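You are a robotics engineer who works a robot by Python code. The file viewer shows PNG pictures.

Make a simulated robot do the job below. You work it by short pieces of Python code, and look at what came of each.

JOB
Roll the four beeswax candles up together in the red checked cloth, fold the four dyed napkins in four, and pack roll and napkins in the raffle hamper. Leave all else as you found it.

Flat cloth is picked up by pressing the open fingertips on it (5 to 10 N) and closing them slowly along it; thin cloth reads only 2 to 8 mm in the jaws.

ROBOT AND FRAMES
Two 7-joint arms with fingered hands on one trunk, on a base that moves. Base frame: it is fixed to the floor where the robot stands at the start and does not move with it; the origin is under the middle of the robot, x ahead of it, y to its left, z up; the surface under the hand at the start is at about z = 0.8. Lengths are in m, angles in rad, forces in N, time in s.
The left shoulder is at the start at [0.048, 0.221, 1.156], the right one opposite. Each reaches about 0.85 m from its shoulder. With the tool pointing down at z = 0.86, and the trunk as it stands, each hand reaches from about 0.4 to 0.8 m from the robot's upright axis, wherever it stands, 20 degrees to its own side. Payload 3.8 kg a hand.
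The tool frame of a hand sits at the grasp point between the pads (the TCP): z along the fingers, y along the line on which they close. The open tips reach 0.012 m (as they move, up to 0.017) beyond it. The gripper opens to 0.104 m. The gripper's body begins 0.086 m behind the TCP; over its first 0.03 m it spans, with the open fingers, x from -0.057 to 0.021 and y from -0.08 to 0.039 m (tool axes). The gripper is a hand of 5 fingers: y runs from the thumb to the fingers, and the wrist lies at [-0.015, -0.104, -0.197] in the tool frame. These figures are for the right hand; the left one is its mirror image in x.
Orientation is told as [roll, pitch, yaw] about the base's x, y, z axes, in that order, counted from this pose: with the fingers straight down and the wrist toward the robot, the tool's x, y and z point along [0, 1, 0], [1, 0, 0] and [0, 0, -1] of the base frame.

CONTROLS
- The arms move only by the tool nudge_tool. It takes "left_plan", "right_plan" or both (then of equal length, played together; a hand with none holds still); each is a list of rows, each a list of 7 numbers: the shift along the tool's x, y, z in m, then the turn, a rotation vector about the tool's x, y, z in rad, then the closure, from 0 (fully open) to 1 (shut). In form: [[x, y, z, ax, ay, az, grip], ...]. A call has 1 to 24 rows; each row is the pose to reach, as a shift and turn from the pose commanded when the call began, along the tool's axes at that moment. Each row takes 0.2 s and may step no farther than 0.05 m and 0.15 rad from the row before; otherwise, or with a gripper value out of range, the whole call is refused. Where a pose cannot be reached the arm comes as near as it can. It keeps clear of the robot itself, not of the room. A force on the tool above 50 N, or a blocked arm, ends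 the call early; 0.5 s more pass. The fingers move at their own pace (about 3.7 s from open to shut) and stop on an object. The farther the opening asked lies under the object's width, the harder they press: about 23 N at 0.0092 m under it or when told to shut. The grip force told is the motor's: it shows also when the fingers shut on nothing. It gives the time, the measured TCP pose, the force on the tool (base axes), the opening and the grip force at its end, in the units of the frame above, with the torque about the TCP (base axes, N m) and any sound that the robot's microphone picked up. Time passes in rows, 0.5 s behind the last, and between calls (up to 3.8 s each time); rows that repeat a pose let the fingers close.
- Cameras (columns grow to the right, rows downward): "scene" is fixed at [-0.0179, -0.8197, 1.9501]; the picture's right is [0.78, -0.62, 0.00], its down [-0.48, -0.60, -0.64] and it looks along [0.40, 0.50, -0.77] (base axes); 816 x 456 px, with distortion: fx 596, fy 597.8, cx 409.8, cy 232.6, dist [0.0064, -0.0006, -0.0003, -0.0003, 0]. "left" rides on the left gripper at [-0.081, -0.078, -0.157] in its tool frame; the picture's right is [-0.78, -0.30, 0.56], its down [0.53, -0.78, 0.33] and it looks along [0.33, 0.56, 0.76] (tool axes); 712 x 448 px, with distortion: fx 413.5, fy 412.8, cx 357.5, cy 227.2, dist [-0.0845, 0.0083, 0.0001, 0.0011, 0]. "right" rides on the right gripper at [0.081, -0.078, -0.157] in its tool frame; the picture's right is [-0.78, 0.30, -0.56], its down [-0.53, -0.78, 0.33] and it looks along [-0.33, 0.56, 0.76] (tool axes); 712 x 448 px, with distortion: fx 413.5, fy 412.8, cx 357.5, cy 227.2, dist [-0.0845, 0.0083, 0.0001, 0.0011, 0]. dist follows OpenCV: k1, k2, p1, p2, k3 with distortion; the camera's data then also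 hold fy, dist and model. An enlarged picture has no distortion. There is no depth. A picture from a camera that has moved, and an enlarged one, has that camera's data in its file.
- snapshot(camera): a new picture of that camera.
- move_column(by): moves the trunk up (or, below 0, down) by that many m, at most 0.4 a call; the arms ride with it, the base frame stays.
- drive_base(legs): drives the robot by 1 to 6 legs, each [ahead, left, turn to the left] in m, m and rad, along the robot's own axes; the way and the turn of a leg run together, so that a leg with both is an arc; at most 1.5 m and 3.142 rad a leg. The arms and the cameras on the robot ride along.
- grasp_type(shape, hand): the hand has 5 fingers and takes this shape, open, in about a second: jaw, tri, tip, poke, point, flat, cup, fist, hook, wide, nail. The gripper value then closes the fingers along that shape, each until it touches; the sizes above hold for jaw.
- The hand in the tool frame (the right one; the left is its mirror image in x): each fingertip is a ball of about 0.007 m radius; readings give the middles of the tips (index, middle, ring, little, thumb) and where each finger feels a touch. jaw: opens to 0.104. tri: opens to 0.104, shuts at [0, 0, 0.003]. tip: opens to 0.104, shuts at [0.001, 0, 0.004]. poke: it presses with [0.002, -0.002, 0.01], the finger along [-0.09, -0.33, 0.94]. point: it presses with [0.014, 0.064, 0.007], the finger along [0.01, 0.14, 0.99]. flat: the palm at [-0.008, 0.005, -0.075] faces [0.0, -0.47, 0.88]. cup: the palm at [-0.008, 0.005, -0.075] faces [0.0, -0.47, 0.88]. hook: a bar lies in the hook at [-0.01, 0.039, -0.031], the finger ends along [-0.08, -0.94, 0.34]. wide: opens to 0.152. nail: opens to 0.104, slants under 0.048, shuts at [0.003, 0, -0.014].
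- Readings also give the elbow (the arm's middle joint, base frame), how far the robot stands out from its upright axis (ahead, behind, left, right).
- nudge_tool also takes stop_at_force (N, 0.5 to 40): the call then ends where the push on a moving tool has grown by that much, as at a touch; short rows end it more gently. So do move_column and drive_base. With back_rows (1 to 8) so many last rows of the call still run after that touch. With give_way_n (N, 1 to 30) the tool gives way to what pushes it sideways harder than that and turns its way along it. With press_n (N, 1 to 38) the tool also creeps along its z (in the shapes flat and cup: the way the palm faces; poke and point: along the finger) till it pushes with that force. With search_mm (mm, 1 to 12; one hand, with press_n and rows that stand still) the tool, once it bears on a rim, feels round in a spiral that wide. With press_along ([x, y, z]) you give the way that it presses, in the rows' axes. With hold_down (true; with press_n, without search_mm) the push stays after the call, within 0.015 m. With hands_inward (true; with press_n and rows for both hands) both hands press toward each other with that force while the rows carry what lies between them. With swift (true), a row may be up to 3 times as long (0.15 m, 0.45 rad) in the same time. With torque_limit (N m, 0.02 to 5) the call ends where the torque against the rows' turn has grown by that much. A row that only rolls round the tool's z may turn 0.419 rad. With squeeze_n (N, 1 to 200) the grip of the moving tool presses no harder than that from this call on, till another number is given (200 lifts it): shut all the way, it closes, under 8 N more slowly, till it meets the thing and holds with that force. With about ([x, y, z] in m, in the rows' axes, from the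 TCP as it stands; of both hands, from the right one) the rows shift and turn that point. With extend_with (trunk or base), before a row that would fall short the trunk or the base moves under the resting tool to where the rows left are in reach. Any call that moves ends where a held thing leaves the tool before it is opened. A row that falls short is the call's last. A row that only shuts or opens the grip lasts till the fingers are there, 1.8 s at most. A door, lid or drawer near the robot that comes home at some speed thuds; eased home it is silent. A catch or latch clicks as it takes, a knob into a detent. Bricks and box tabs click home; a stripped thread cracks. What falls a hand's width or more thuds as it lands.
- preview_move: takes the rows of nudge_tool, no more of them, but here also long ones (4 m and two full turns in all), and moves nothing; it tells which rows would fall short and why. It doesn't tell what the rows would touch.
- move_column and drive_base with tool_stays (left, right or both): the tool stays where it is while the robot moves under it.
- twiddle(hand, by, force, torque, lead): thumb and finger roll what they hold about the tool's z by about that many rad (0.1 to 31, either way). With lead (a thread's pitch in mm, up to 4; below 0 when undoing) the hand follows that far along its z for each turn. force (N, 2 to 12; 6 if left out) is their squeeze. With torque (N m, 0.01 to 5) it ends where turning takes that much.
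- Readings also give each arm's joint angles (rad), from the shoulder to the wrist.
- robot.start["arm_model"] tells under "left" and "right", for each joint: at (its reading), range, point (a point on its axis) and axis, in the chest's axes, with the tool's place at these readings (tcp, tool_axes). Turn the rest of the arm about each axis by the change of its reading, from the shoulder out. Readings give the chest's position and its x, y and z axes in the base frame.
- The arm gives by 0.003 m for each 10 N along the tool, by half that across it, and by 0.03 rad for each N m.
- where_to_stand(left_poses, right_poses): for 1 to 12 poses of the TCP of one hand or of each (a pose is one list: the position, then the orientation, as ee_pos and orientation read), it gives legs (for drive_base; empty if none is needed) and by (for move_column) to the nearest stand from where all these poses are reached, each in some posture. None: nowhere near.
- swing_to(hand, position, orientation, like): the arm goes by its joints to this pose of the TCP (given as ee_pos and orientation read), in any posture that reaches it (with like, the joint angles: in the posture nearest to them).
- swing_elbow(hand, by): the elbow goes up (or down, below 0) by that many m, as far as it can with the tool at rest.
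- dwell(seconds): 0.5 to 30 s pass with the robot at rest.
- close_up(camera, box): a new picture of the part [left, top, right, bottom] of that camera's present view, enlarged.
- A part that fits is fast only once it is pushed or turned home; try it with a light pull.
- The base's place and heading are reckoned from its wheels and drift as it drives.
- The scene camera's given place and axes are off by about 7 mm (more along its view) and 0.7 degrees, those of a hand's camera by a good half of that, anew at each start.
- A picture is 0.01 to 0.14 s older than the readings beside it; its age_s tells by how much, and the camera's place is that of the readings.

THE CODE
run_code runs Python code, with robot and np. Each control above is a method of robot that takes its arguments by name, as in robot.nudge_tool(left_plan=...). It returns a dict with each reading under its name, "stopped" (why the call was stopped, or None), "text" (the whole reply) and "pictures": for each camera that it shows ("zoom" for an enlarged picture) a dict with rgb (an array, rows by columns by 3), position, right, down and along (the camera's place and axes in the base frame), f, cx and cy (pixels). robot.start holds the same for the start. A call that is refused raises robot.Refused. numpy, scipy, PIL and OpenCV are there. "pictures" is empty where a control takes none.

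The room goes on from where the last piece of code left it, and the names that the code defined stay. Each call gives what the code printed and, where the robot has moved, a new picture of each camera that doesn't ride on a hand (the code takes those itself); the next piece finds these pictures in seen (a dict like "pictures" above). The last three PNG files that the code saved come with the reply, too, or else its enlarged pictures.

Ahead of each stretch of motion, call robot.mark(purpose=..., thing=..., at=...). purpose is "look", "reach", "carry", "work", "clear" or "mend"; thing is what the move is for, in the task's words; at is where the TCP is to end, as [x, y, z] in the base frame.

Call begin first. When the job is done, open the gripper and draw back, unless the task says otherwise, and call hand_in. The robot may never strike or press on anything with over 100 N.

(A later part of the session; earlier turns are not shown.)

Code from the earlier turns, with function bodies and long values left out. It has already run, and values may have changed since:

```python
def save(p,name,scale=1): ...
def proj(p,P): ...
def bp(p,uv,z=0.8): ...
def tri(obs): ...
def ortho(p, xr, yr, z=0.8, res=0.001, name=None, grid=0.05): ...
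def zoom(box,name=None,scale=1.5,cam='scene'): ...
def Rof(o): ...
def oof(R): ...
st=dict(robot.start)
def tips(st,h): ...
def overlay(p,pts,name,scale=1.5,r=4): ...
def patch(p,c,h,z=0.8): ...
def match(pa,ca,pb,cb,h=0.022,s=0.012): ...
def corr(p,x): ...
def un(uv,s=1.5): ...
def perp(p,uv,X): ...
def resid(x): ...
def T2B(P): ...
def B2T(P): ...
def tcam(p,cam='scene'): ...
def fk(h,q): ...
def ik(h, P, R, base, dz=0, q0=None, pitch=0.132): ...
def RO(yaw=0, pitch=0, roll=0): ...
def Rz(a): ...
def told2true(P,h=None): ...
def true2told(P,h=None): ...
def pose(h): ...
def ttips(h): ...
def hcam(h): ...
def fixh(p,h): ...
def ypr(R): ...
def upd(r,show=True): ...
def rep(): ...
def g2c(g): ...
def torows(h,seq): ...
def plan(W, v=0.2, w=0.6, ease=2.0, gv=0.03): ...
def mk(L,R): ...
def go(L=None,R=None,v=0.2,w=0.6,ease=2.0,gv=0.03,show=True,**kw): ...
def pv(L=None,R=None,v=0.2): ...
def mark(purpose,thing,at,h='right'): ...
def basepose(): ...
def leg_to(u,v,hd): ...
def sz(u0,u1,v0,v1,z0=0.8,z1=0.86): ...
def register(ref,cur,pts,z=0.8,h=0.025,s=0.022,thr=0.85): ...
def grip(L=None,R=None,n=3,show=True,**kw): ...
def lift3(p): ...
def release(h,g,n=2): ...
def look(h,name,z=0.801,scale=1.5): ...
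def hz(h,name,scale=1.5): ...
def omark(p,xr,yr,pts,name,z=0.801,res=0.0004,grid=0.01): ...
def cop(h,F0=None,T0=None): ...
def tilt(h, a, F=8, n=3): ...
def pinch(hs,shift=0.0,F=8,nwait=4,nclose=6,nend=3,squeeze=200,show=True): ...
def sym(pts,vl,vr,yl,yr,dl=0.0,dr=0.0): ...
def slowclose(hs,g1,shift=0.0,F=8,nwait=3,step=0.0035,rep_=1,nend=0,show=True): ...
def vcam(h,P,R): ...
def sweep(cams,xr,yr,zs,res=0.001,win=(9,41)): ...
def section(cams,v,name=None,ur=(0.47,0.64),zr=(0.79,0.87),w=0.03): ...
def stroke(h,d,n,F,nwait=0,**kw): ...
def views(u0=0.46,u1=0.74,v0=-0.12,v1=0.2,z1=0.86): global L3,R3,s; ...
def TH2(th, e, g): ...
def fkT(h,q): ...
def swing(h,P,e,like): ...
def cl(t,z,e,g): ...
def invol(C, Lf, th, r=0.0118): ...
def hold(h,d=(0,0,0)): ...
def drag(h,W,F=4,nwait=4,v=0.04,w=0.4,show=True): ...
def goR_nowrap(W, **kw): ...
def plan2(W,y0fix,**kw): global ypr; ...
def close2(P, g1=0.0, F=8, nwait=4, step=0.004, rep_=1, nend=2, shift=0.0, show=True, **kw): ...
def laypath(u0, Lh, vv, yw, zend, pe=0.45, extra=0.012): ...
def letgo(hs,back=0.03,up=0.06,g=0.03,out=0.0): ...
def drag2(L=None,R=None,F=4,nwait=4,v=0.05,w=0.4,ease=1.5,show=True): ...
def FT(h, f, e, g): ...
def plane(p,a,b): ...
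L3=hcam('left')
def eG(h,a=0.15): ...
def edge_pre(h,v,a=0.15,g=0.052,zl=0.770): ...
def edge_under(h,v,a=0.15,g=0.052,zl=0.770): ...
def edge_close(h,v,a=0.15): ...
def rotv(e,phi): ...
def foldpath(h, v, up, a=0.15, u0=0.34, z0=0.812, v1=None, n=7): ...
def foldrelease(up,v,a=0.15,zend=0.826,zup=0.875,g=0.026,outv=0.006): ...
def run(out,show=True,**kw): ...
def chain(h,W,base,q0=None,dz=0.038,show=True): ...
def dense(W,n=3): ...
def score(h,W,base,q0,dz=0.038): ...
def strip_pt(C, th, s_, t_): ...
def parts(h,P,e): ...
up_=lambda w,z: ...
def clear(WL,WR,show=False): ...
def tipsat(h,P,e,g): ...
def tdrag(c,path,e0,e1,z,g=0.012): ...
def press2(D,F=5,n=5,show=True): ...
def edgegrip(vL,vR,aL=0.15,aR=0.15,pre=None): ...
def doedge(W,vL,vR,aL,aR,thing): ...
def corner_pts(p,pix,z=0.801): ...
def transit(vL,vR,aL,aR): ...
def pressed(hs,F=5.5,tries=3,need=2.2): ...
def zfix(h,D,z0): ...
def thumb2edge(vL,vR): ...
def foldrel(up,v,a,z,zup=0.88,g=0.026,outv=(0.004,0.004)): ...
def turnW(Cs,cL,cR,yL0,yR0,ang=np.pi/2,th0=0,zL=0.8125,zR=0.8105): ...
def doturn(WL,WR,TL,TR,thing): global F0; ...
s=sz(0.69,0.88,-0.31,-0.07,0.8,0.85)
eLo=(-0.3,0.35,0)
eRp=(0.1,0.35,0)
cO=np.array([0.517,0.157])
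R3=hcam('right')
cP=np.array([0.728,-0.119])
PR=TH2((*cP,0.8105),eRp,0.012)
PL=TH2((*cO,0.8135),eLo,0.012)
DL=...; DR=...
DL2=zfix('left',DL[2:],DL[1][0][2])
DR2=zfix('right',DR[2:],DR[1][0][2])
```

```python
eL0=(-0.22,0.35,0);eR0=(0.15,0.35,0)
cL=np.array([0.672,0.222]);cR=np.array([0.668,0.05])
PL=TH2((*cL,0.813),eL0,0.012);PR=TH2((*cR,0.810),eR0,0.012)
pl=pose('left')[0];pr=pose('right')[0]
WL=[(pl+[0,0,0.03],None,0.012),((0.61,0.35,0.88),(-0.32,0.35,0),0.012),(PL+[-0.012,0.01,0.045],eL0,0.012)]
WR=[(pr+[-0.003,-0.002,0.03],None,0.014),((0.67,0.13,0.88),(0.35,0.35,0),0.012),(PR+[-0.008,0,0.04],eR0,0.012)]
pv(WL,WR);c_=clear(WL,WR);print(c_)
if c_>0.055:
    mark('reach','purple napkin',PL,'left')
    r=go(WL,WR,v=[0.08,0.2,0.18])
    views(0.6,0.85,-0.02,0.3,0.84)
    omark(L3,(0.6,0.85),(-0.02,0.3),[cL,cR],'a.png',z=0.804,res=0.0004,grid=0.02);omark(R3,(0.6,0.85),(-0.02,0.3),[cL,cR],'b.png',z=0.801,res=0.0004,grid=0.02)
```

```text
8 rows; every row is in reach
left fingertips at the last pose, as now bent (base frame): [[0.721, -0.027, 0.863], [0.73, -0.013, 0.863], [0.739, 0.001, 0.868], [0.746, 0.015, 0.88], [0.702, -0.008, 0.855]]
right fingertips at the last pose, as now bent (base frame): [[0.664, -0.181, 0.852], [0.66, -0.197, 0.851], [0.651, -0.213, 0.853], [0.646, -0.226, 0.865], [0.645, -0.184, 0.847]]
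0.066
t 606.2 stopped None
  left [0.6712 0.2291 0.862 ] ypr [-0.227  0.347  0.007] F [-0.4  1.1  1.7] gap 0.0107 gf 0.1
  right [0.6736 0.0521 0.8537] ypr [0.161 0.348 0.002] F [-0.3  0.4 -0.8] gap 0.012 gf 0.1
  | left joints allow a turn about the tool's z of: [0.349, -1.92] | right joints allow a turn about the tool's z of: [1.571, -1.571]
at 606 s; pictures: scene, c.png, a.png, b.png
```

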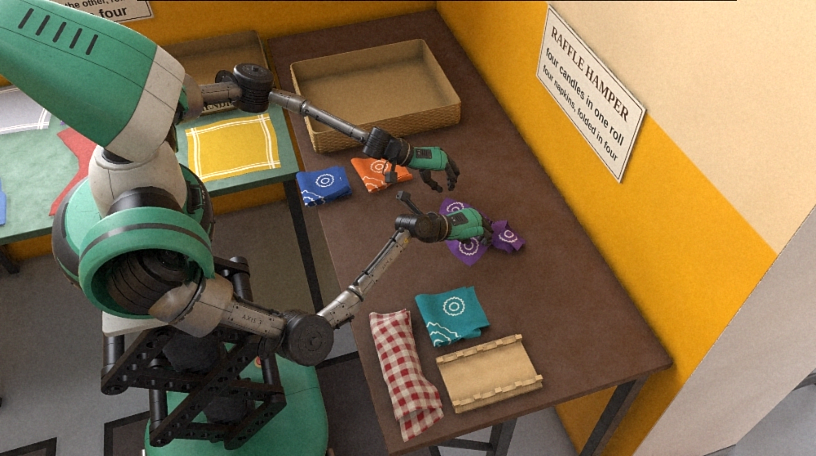

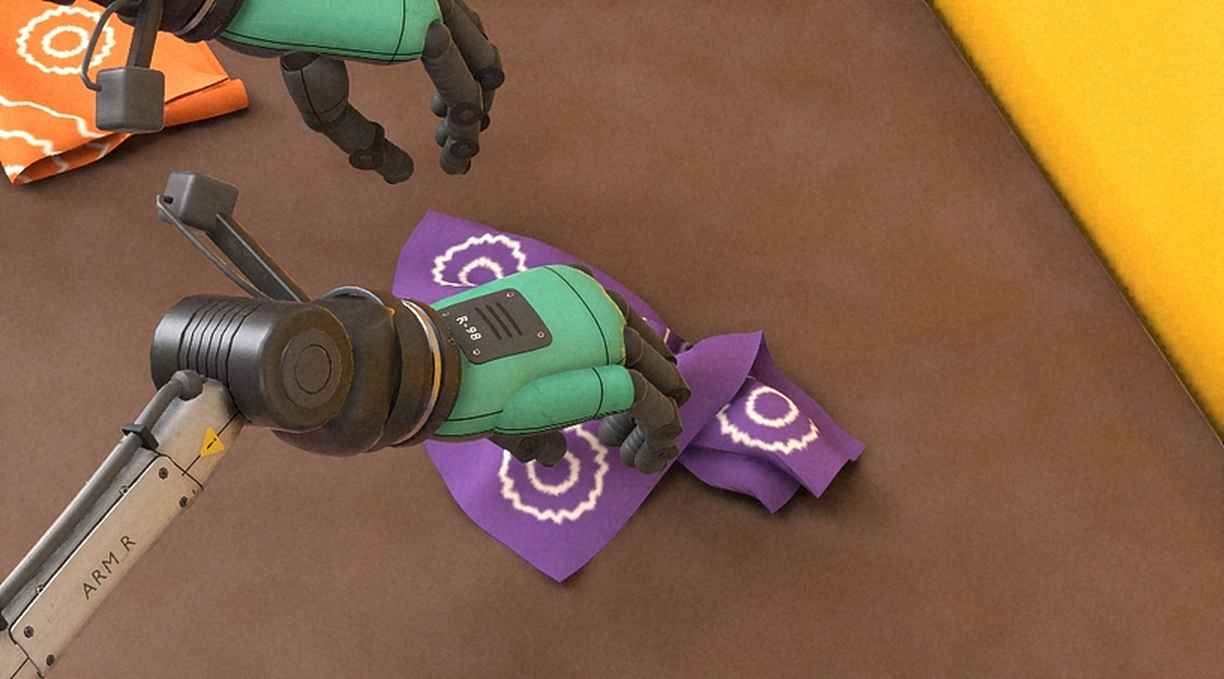

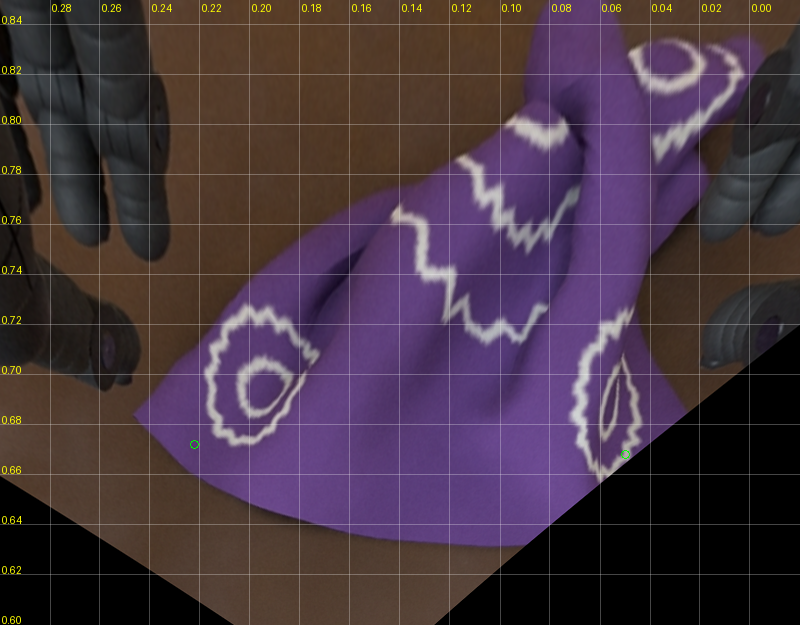

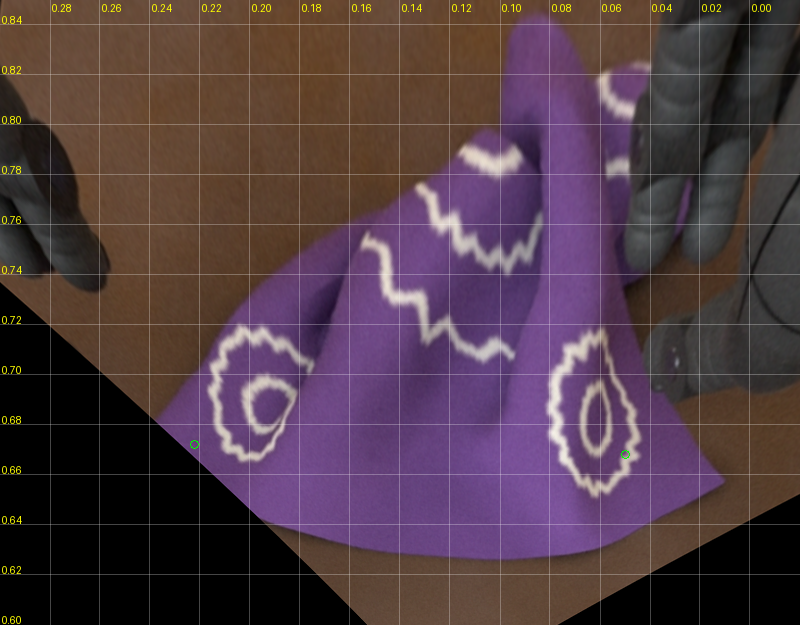

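```python
eL0=(-0.75,0.35,0);eR0=(0.58,0.35,0)
cL=np.array([0.682,0.213]);cR=np.array([0.669,0.049])
PL=TH2((*cL,0.813),eL0,0.012);PR=TH2((*cR,0.8095),eR0,0.012)
WL=[(PL+[-0.002,0.002,0.02],(-0.65,0.35,0),0.012),(PL,eL0,0.012)];WR=[(PR+[-0.002,0,0.02],(0.5,0.35,0),0.012),(PR,eR0,0.012)]
def tpath(pts,yaws,z,pt=0.35): return [(TH2((*p_,z),(y,pt,0),0.012),(y,pt,0),0.012) for p_,y in zip(pts,yaws)]
DL=tpath([(0.61,0.219),(0.53,0.218),(0.44,0.215),(0.354,0.214)],[-0.5,-0.3,-0.22,-0.2],0.811);DR=tpath([(0.605,0.034),(0.53,0.022),(0.44,0.017),(0.356,0.016)],[0.38,0.22,0.17,0.16],0.808)
pv(WL+DL,WR+DR);print(clear(WL+DL,WR+DR))
r=go(WL,WR,v=[0.1,0.05],w=0.7,show=False)
mark('carry','purple napkin',DL[-1][0],'left')
if pressed(['left','right']):
    rep();DL=zfix('left',DL,DL[0][0][2]);DR=zfix('right',DR,DR[0][0][2])
    r=drag2(DL[:2],DR[:2],F=5.3,nwait=0,v=0.06)
views(0.45,0.8,-0.05,0.3,0.84)
omark(L3,(0.48,0.62),(0.12,0.28),[ttips('left')[4]],'a.png',z=0.8035,res=0.0003,grid=0.02);omark(R3,(0.48,0.62),(-0.04,0.12),[ttips('right')[4]],'b.png',z=0.8005,res=0.0003,grid=0.02)
```

```text
16 rows; every row is in reach
left fingertips at the last pose, as now bent (base frame): [[0.429, 0.061, 0.821], [0.437, 0.075, 0.821], [0.446, 0.09, 0.825], [0.452, 0.104, 0.836], [0.41, 0.08, 0.812]]
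right fingertips at the last pose, as now bent (base frame): [[0.367, -0.107, 0.814], [0.364, -0.123, 0.814], [0.36, -0.14, 0.818], [0.354, -0.153, 0.83], [0.341, -0.107, 0.806]]
0.074
t 609.7 stopped None
  left [0.6902 0.2035 0.8197] ypr [-0.748  0.351 -0.002] F [ 0.2 -0.2  4.9] gap 0.0112 gf 0.0
  right [0.6784 0.0553 0.8127] ypr [ 0.573  0.352 -0.   ] F [-1.3  0.3  5.3] gap 0.0115 gf 0.0
  | left_mean force: [0.04, 0.91, 3.84] | left_touch: [-, -, -, -, [-0.0047, -0.0129, 0.0125]] | right_mean force: [-1.35, 0.32, 4.93] | right_touch: [-, -, -, -, [0.0039, -0.0135, 0.0126]] | left joints allow a turn about the tool's z of: [0.349, 0.0] | right joints allow a turn about the tool's z of: [1.745, 0.0]
t 613.1 stopped None
  left [0.5428 0.2153 0.8193] ypr [-0.303  0.354 -0.003] F [0.6 0.8 4.6] gap 0.0115 gf 0.1
  right [0.5426 0.0244 0.8159] ypr [ 0.224  0.349 -0.001] F [1.3 0.3 5.8] gap 0.0125 gf 0.1
  | left_touch: [-, -, -, -, [-0.0039, -0.016, 0.0121]] | right_touch: [-, -, -, -, [0.0028, -0.0182, 0.0115]] | left joints allow a turn about the tool's z of: [0.698, -2.793] | right joints allow a turn about the tool's z of: [1.222, -3.84]
at 613 s; pictures: scene, c.png, a.png, b.png
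```

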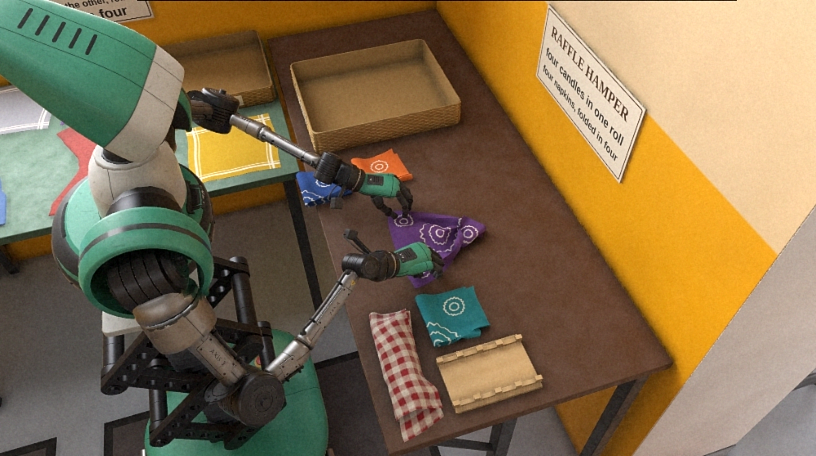

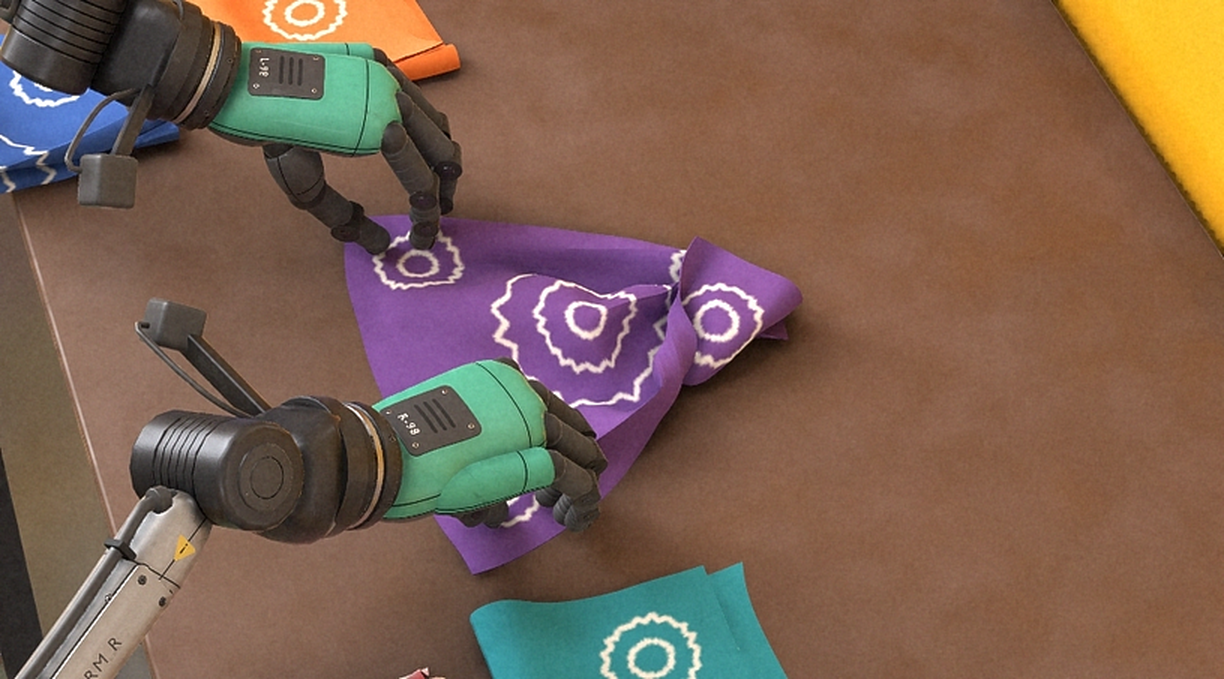

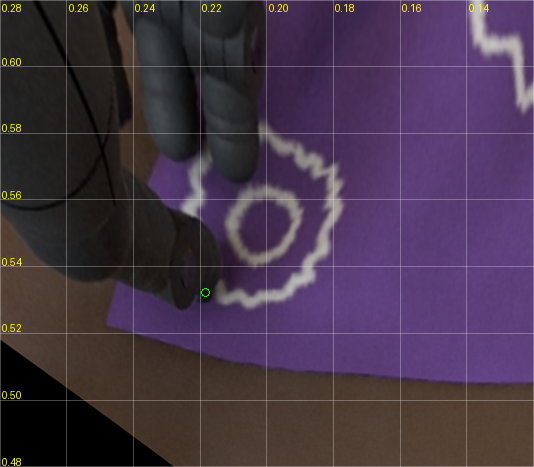

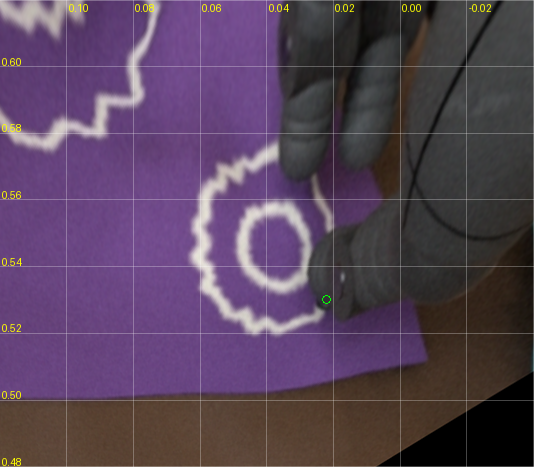

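```python
zl=ttips('left')[4][2];zr=ttips('right')[4][2]
DL=tpath([(0.44,0.216),(0.347,0.215)],[-0.17,-0.1],zl);DR=tpath([(0.44,0.017),(0.350,0.016)],[0.16,0.13],zr)
print(clear(DL,DR))
r=drag2(DL,DR,F=5.0,nwait=0,v=0.06)
views(0.3,0.62,-0.06,0.3,0.84);print(ttips('left')[4],ttips('right')[4])
omark(L3,(0.3,0.62),(-0.06,0.3),[ttips('left')[4]],'a.png',z=0.803,res=0.0005,grid=0.02);omark(R3,(0.3,0.62),(-0.06,0.3),[ttips('right')[4]],'b.png',z=0.8005,res=0.0005,grid=0.02)
```

```text
0.065
t 617.0 stopped None
  left [0.3586 0.2129 0.8178] ypr [-0.092  0.347  0.003] F [0.3 1.  6. ] gap 0.0115 gf 0.1
  right [0.3624 0.018  0.8168] ypr [ 0.131  0.349 -0.005] F [ 1.2 -0.1  5.8] gap 0.0127 gf 0.1
  | right_touch: [-, -, -, -, [0.0032, -0.0176, 0.0128]] | left joints allow a turn about the tool's z of: [5.411, -1.745] | right joints allow a turn about the tool's z of: [0.698, -5.411]
[0.3467 0.2137 0.8108] [0.3508 0.0164 0.8099]
at 618 s; pictures: scene, c.png, a.png, b.png
```

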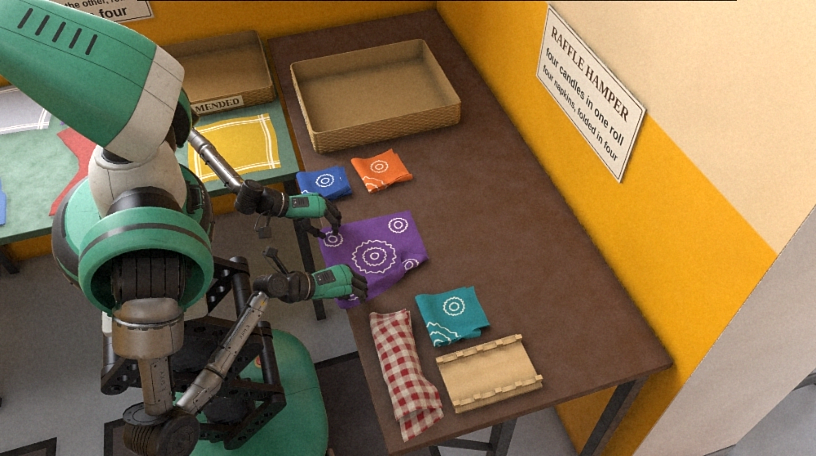

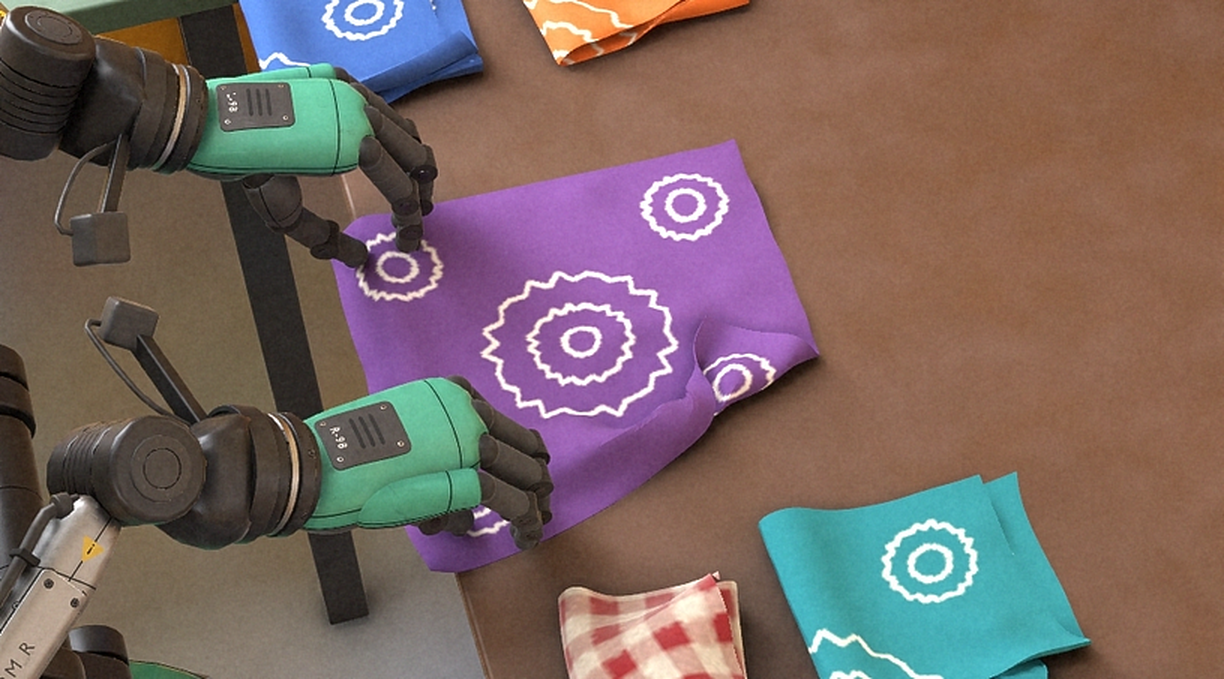

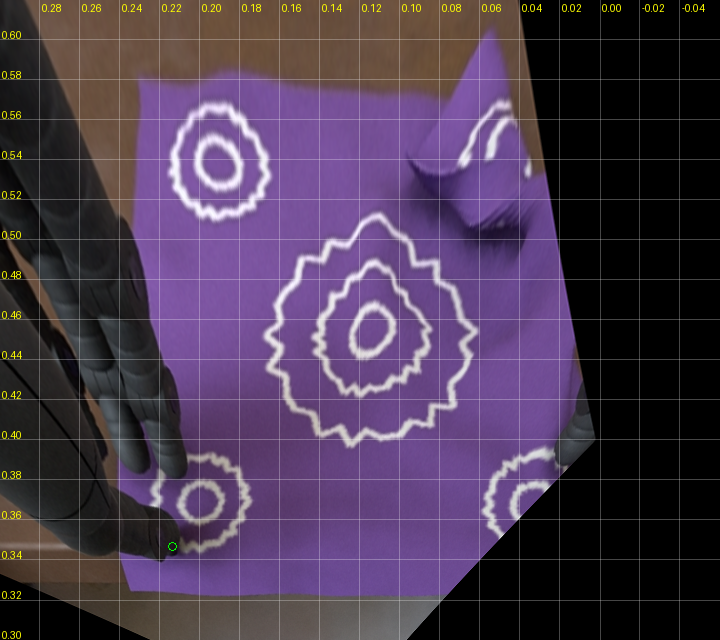

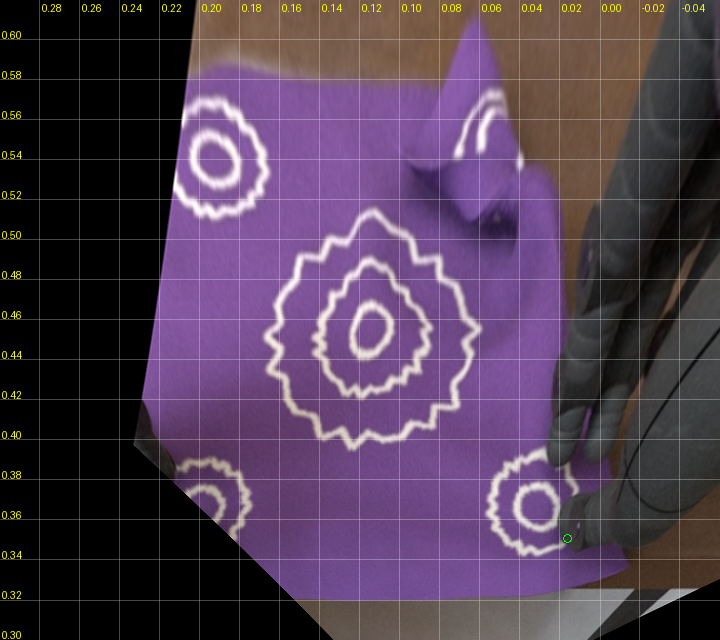

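```python
s=sz(0.42,0.60,-0.01,0.14,0.8,0.83);save(s,'a.png',1.5)
for cam,P_,nm in(('left',L3,'b.png'),('right',R3,'c.png')):
    c=proj(P_,np.array([[u,v,z] for u in(0.42,0.6) for v in(0.0,0.13) for z in(0.8,0.83)]));b_=[max(0,c[:,0].min()),max(0,c[:,1].min()),min(712,c[:,0].max()),min(448,c[:,1].max())]
    z=fixh(zoom(b_,cam=cam),cam);save(z,nm,1.4)
    if cam=='left': ZL=z
    else: ZR=z
```

```text
at 618 s; pictures: a.png, b.png, c.png
```

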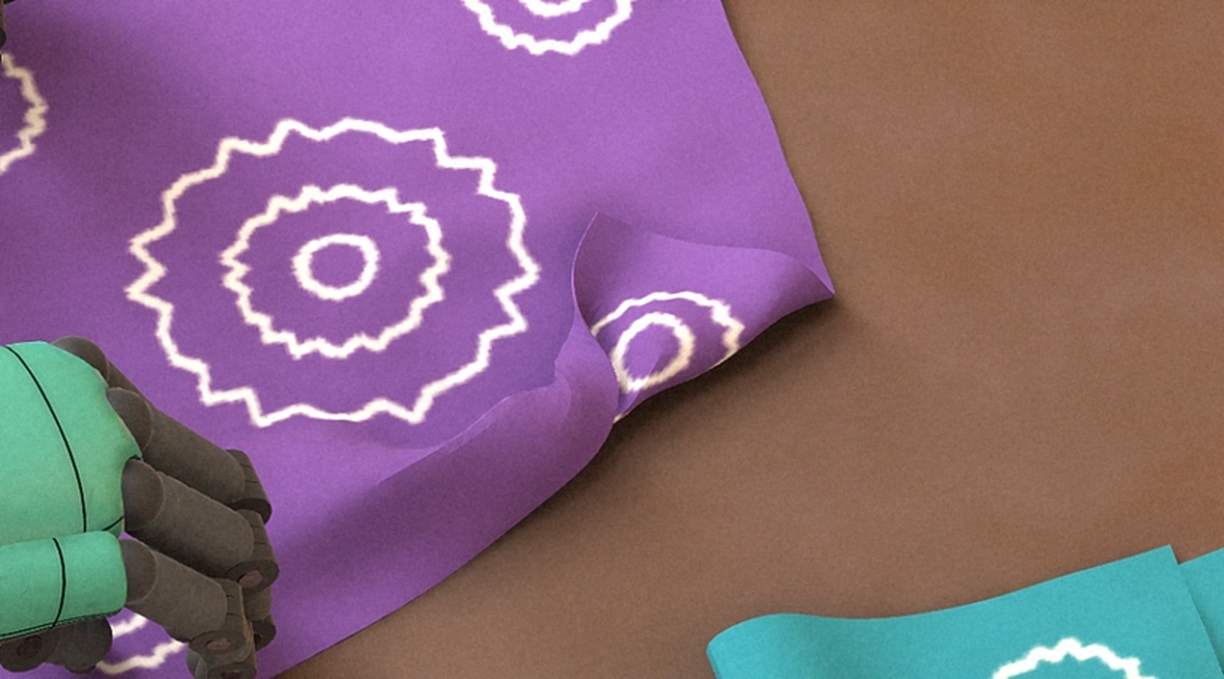

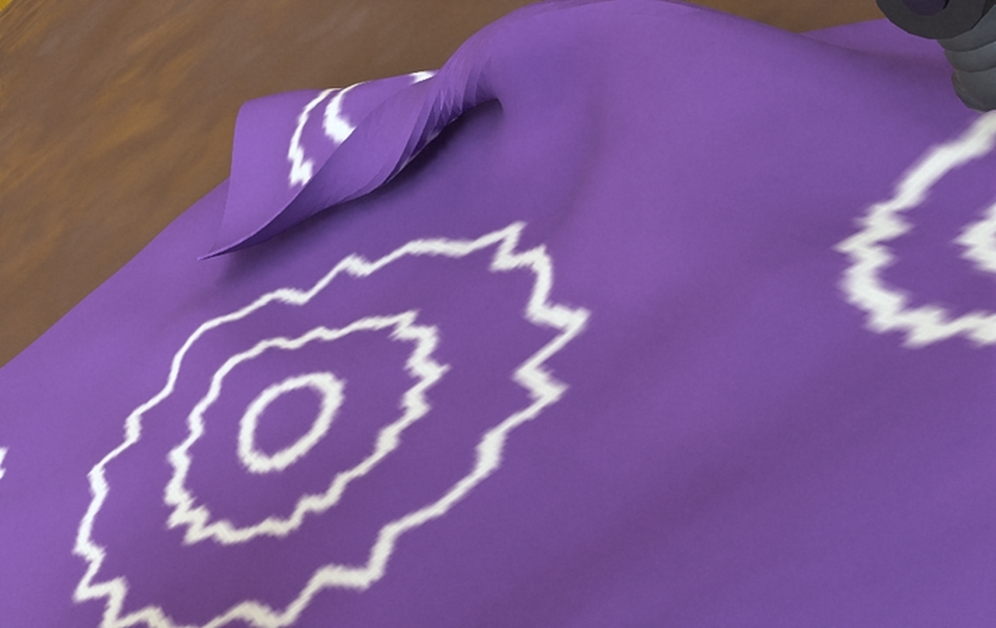

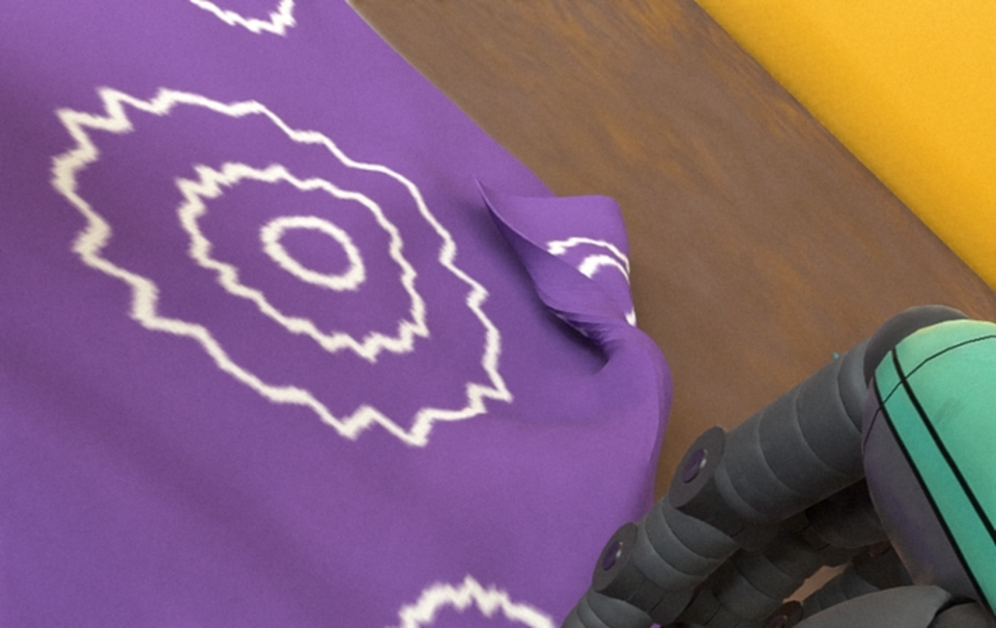

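```python
print('tip',tri([(s,un((597,212))),(ZL,un((200,258),1.4)),(ZR,un((476,177),1.4))]))
print('far fold',tri([(s,un((820,275))),(ZL,un((243,102),1.4)),(ZR,un((615,197),1.4))]))
print('pocket apex',tri([(ZL,un((499,102),1.4)),(ZR,un((606,360),1.4))]))
print('centre',tri([(s,un((336,267))),(ZL,un((291,423),1.4)),(ZR,un((314,253),1.4))]))
omark(s,(0.42,0.62),(-0.05,0.15),[],'a.png',z=0.808,res=0.0003,grid=0.02)
```

```text
tip (array([0.5195, 0.104 , 0.8107]), [array([-0. ,  3.8]), array([-1.5,  0.6]), array([-0. , -2.8])])
far fold (array([0.5694, 0.0673, 0.8138]), [array([-0.2, -4.7]), array([-0.2,  2. ]), array([2. , 4.1])])
pocket apex (array([0.4789, 0.0468, 0.8117]), [array([-0.9, -1.2]), array([-0.8,  1. ])])
centre (array([0.4503, 0.1165, 0.8003]), [array([-0.4,  2.5]), array([-1.3,  2.6]), array([ 2. , -2.5])])
at 618 s; pictures: a.png
```

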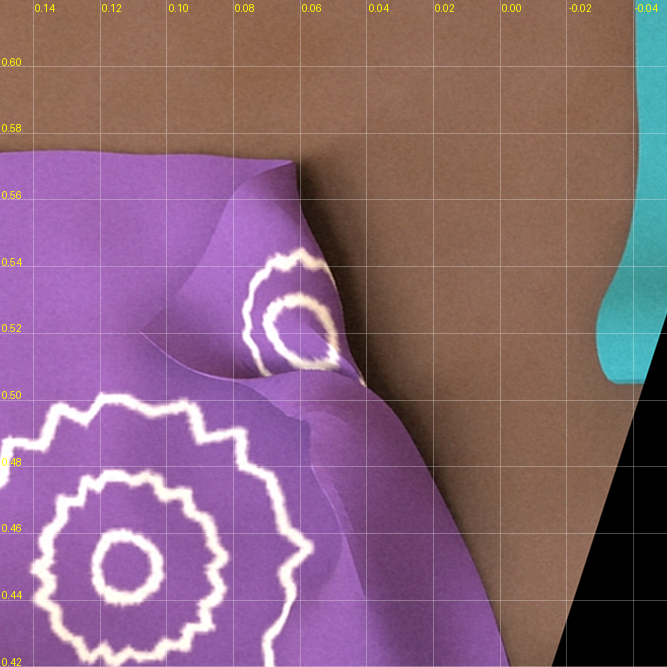

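```python
es=(-0.55,-0.24,0)
f=lambda u,v_,z,e=es,g=0.024:(FT('right',(u,v_,z),e,g),e,g)
pr=pose('right')[0]
WR=[(pr+[0.002,0,0.025],None,0.014),((0.43,0.085,0.868),(-0.25,0.0,0),0.02),f(0.478,0.122,0.826),f(0.488,0.114,0.8125)]
SW=[f(0.52,0.068,0.812),f(0.553,0.02,0.812),f(0.573,-0.008,0.8135),f(0.58,-0.012,0.84)]
pv(R=WR+SW);print(clear([hold('left')]*8,WR+SW))
```

```text
17 rows; every row is in reach
right fingertips at the last pose, as now bent (base frame): [[0.544, -0.202, 0.835], [0.53, -0.213, 0.835], [0.518, -0.225, 0.839], [0.509, -0.236, 0.85], [0.523, -0.186, 0.843]]
0.063
at 618 s; pictures: scene
```

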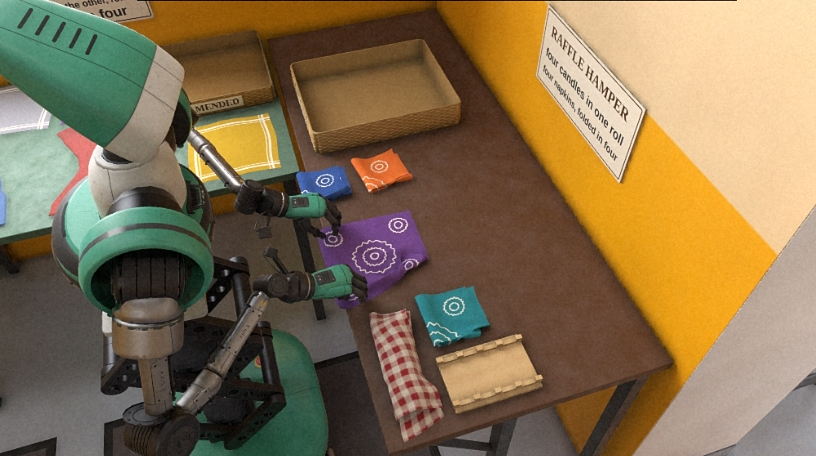

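```python
mark('work','purple napkin',SW[-1][0],'right')
r=go(R=WR,v=[0.08,0.16,0.12,0.05],w=0.7,show=False);print(ttips('right')[:2],B2T(st['right_ft_force']))
r=go(R=SW,v=0.065)
views(0.3,0.62,-0.06,0.3,0.84);omark(s,(0.3,0.62),(-0.06,0.3),[],'a.png',res=0.0005,grid=0.02)
```

```text
[[0.4895 0.1214 0.81  ]
 [0.4829 0.1069 0.8095]] [-0.4579  0.361  -0.6   ]
t 624.6 stopped None
  left [0.358  0.2134 0.8174] ypr [-0.094  0.346  0.004] F [-1.   1.4  5.7] gap 0.0123 gf 0.1
  right [ 0.5661 -0.0003  0.8482] ypr [-0.549 -0.241  0.   ] F [-0.4  0.3 -0.9] gap 0.0205 gf 0.1
  | right joints allow a turn about the tool's z of: [1.047, -2.269]
at 625 s; pictures: scene, b.png, c.png, a.png
```

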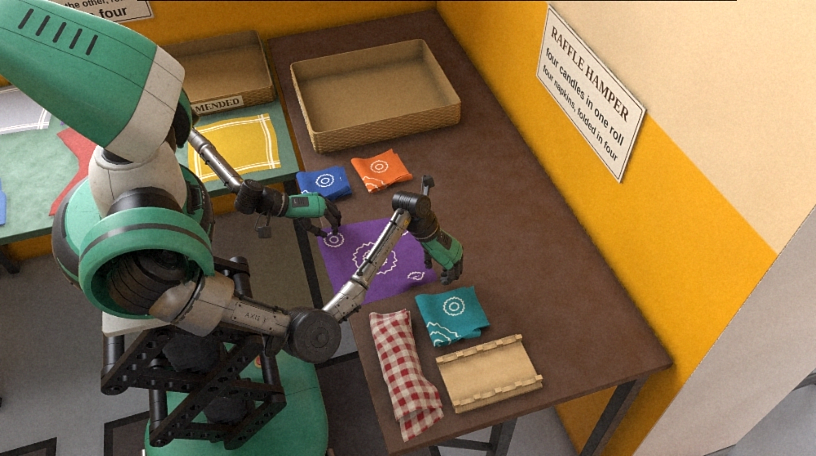

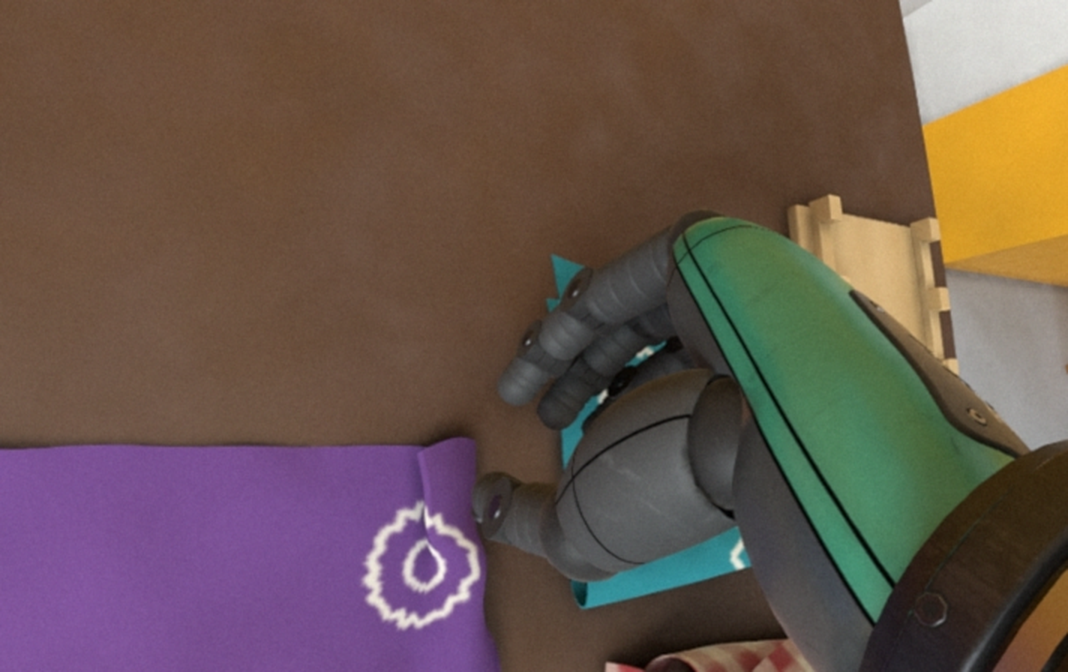

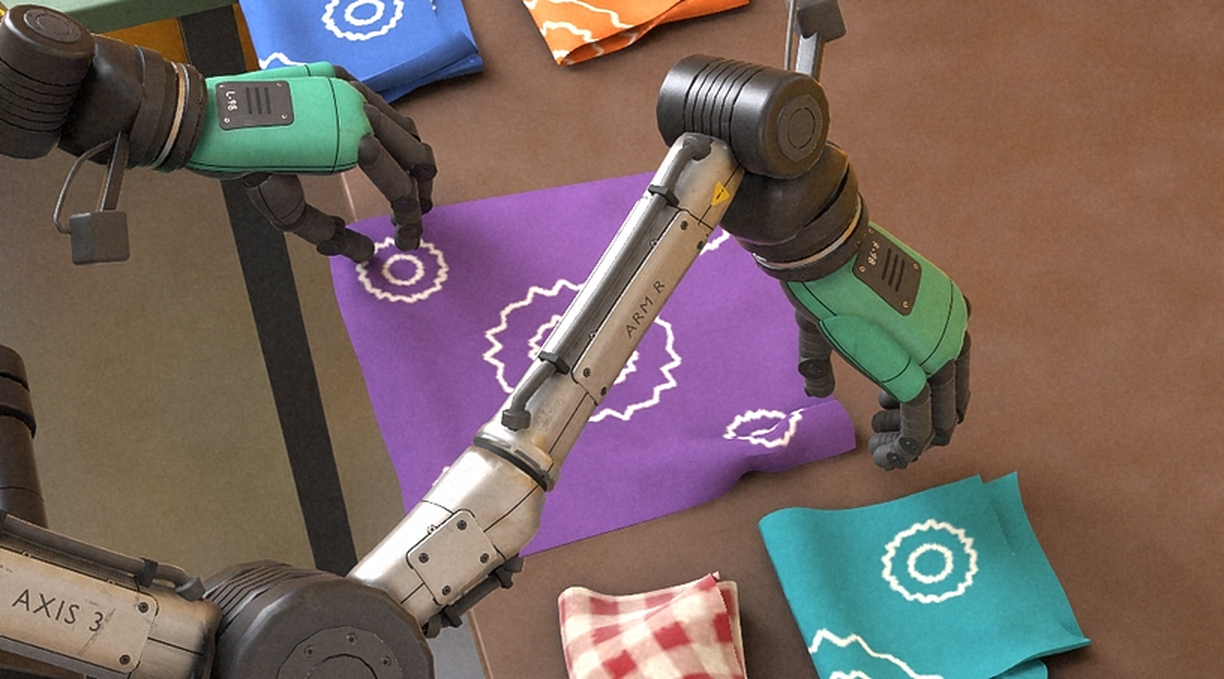

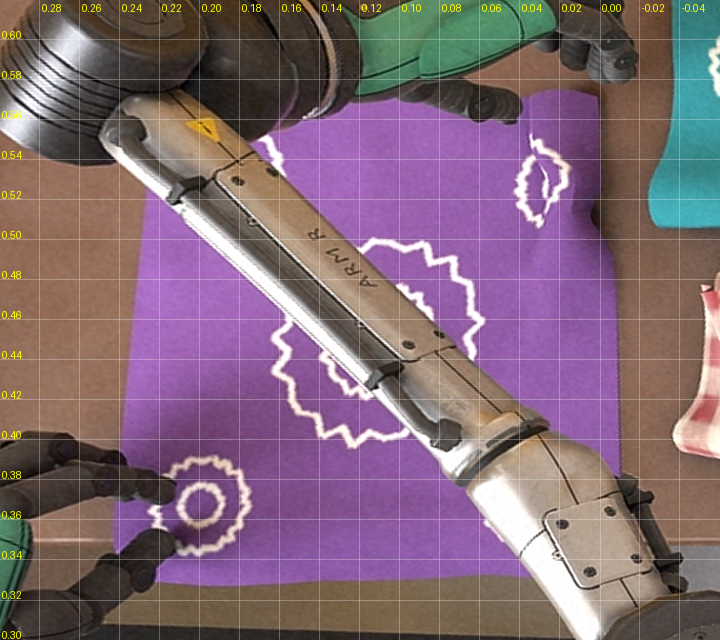

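```python
s=sz(0.48,0.60,-0.03,0.09,0.8,0.82);save(s,'a.png',1.3)
ZR=fixh(zoom([215,270,355,440],cam='right'),'right');save(ZR,'b.png',1.4)
c=proj(L3,np.array([[u,v,z] for u in(0.48,0.6) for v in(-0.02,0.08) for z in(0.8,0.83)]));b_=[max(0,c[:,0].min()),max(0,c[:,1].min()),min(712,c[:,0].max()),min(448,c[:,1].max())]
ZL=fixh(zoom(b_,cam='left'),'left');save(ZL,'c.png',1.3)
```

```text
at 625 s; pictures: a.png, b.png, c.png
```

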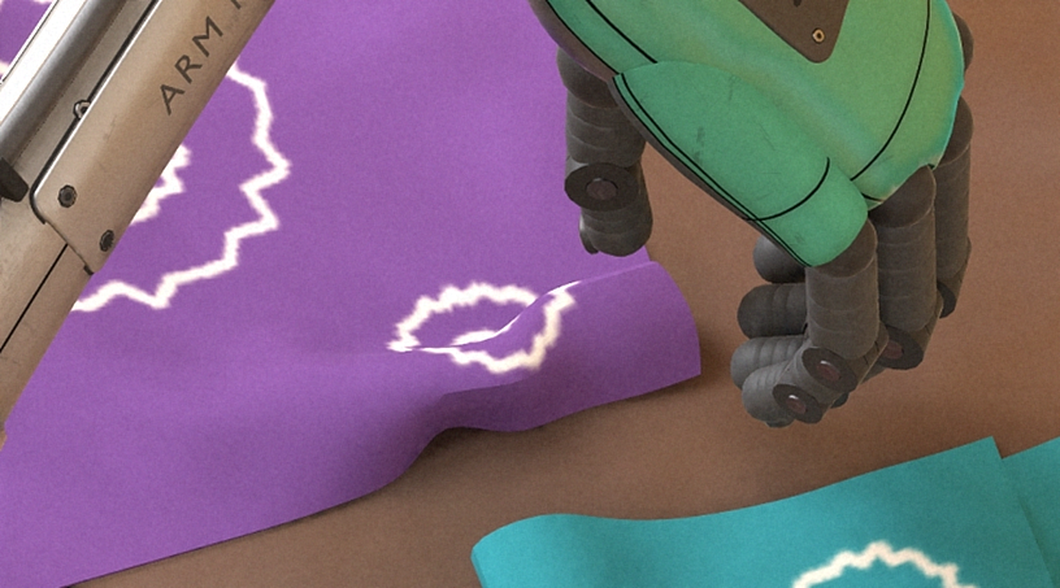

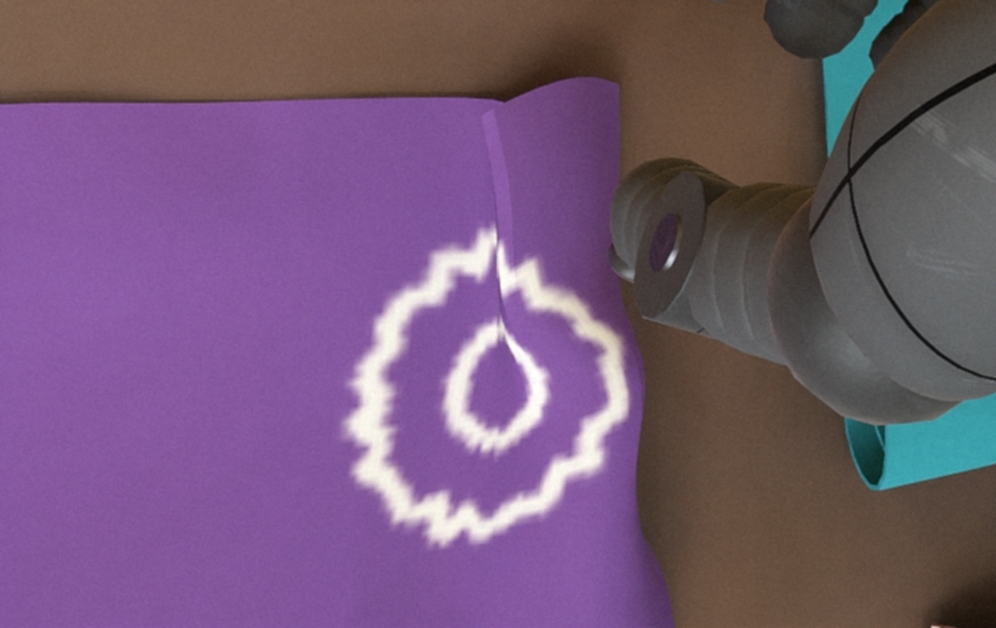

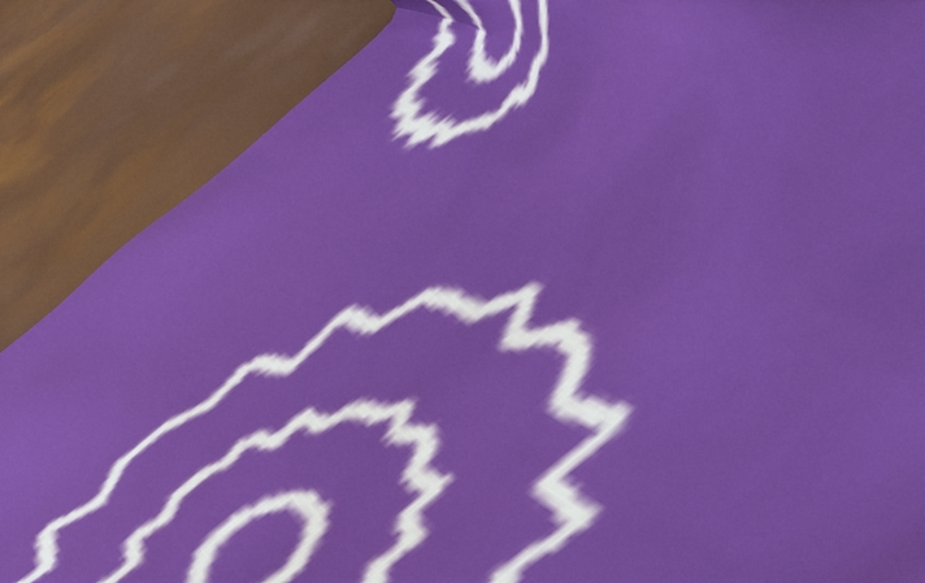

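```python
es2=(-0.75,-0.24,0)
mark('work','purple napkin',f(0.553,0.006,0.81)[0],'right')
r=go(R=[f(0.551,0.02,0.828,es2),f(0.551,0.02,0.8105,es2)],v=[0.08,0.04],show=False)
F0={'right':np.array([0,0,-0.7]),'left':np.array([0,0,1.8])}
r=stroke('right',(0.003,-0.016,0),5,3.5,nwait=3)
r=go(R=[(pose('right')[0]+[-0.002,0.002,0.025],None,None),((0.50,0.02,0.885),(-0.35,0.05,0),0.028)],v=[0.06,0.14],w=0.7)
views(0.3,0.62,-0.06,0.3,0.84);omark(s,(0.3,0.62),(-0.06,0.3),[],'a.png',res=0.0005,grid=0.02)
```

```text
t 628.5 stopped None
  left [0.3578 0.2137 0.8173] ypr [-0.092  0.345  0.004] F [-0.3  1.2  4.9] gap 0.0123 gf 0.1
  right [0.5426 0.0191 0.815 ] ypr [-0.745 -0.236  0.005] F [-1.3  2.   4.3] gap 0.022 gf 0.1
  | right joints allow a turn about the tool's z of: [1.047, -2.618]
t 630.8 stopped None
  left [0.358  0.2133 0.8174] ypr [-0.092  0.345  0.004] F [-0.7  0.6  5.6] gap 0.012 gf 0.1
  right [0.5009 0.0193 0.8821] ypr [-0.349  0.046 -0.002] F [-0.3  0.2 -0.9] gap 0.0253 gf 0.0
  | right joints allow a turn about the tool's z of: [0.524, -4.189]
at 631 s; pictures: scene, b.png, c.png, a.png
```

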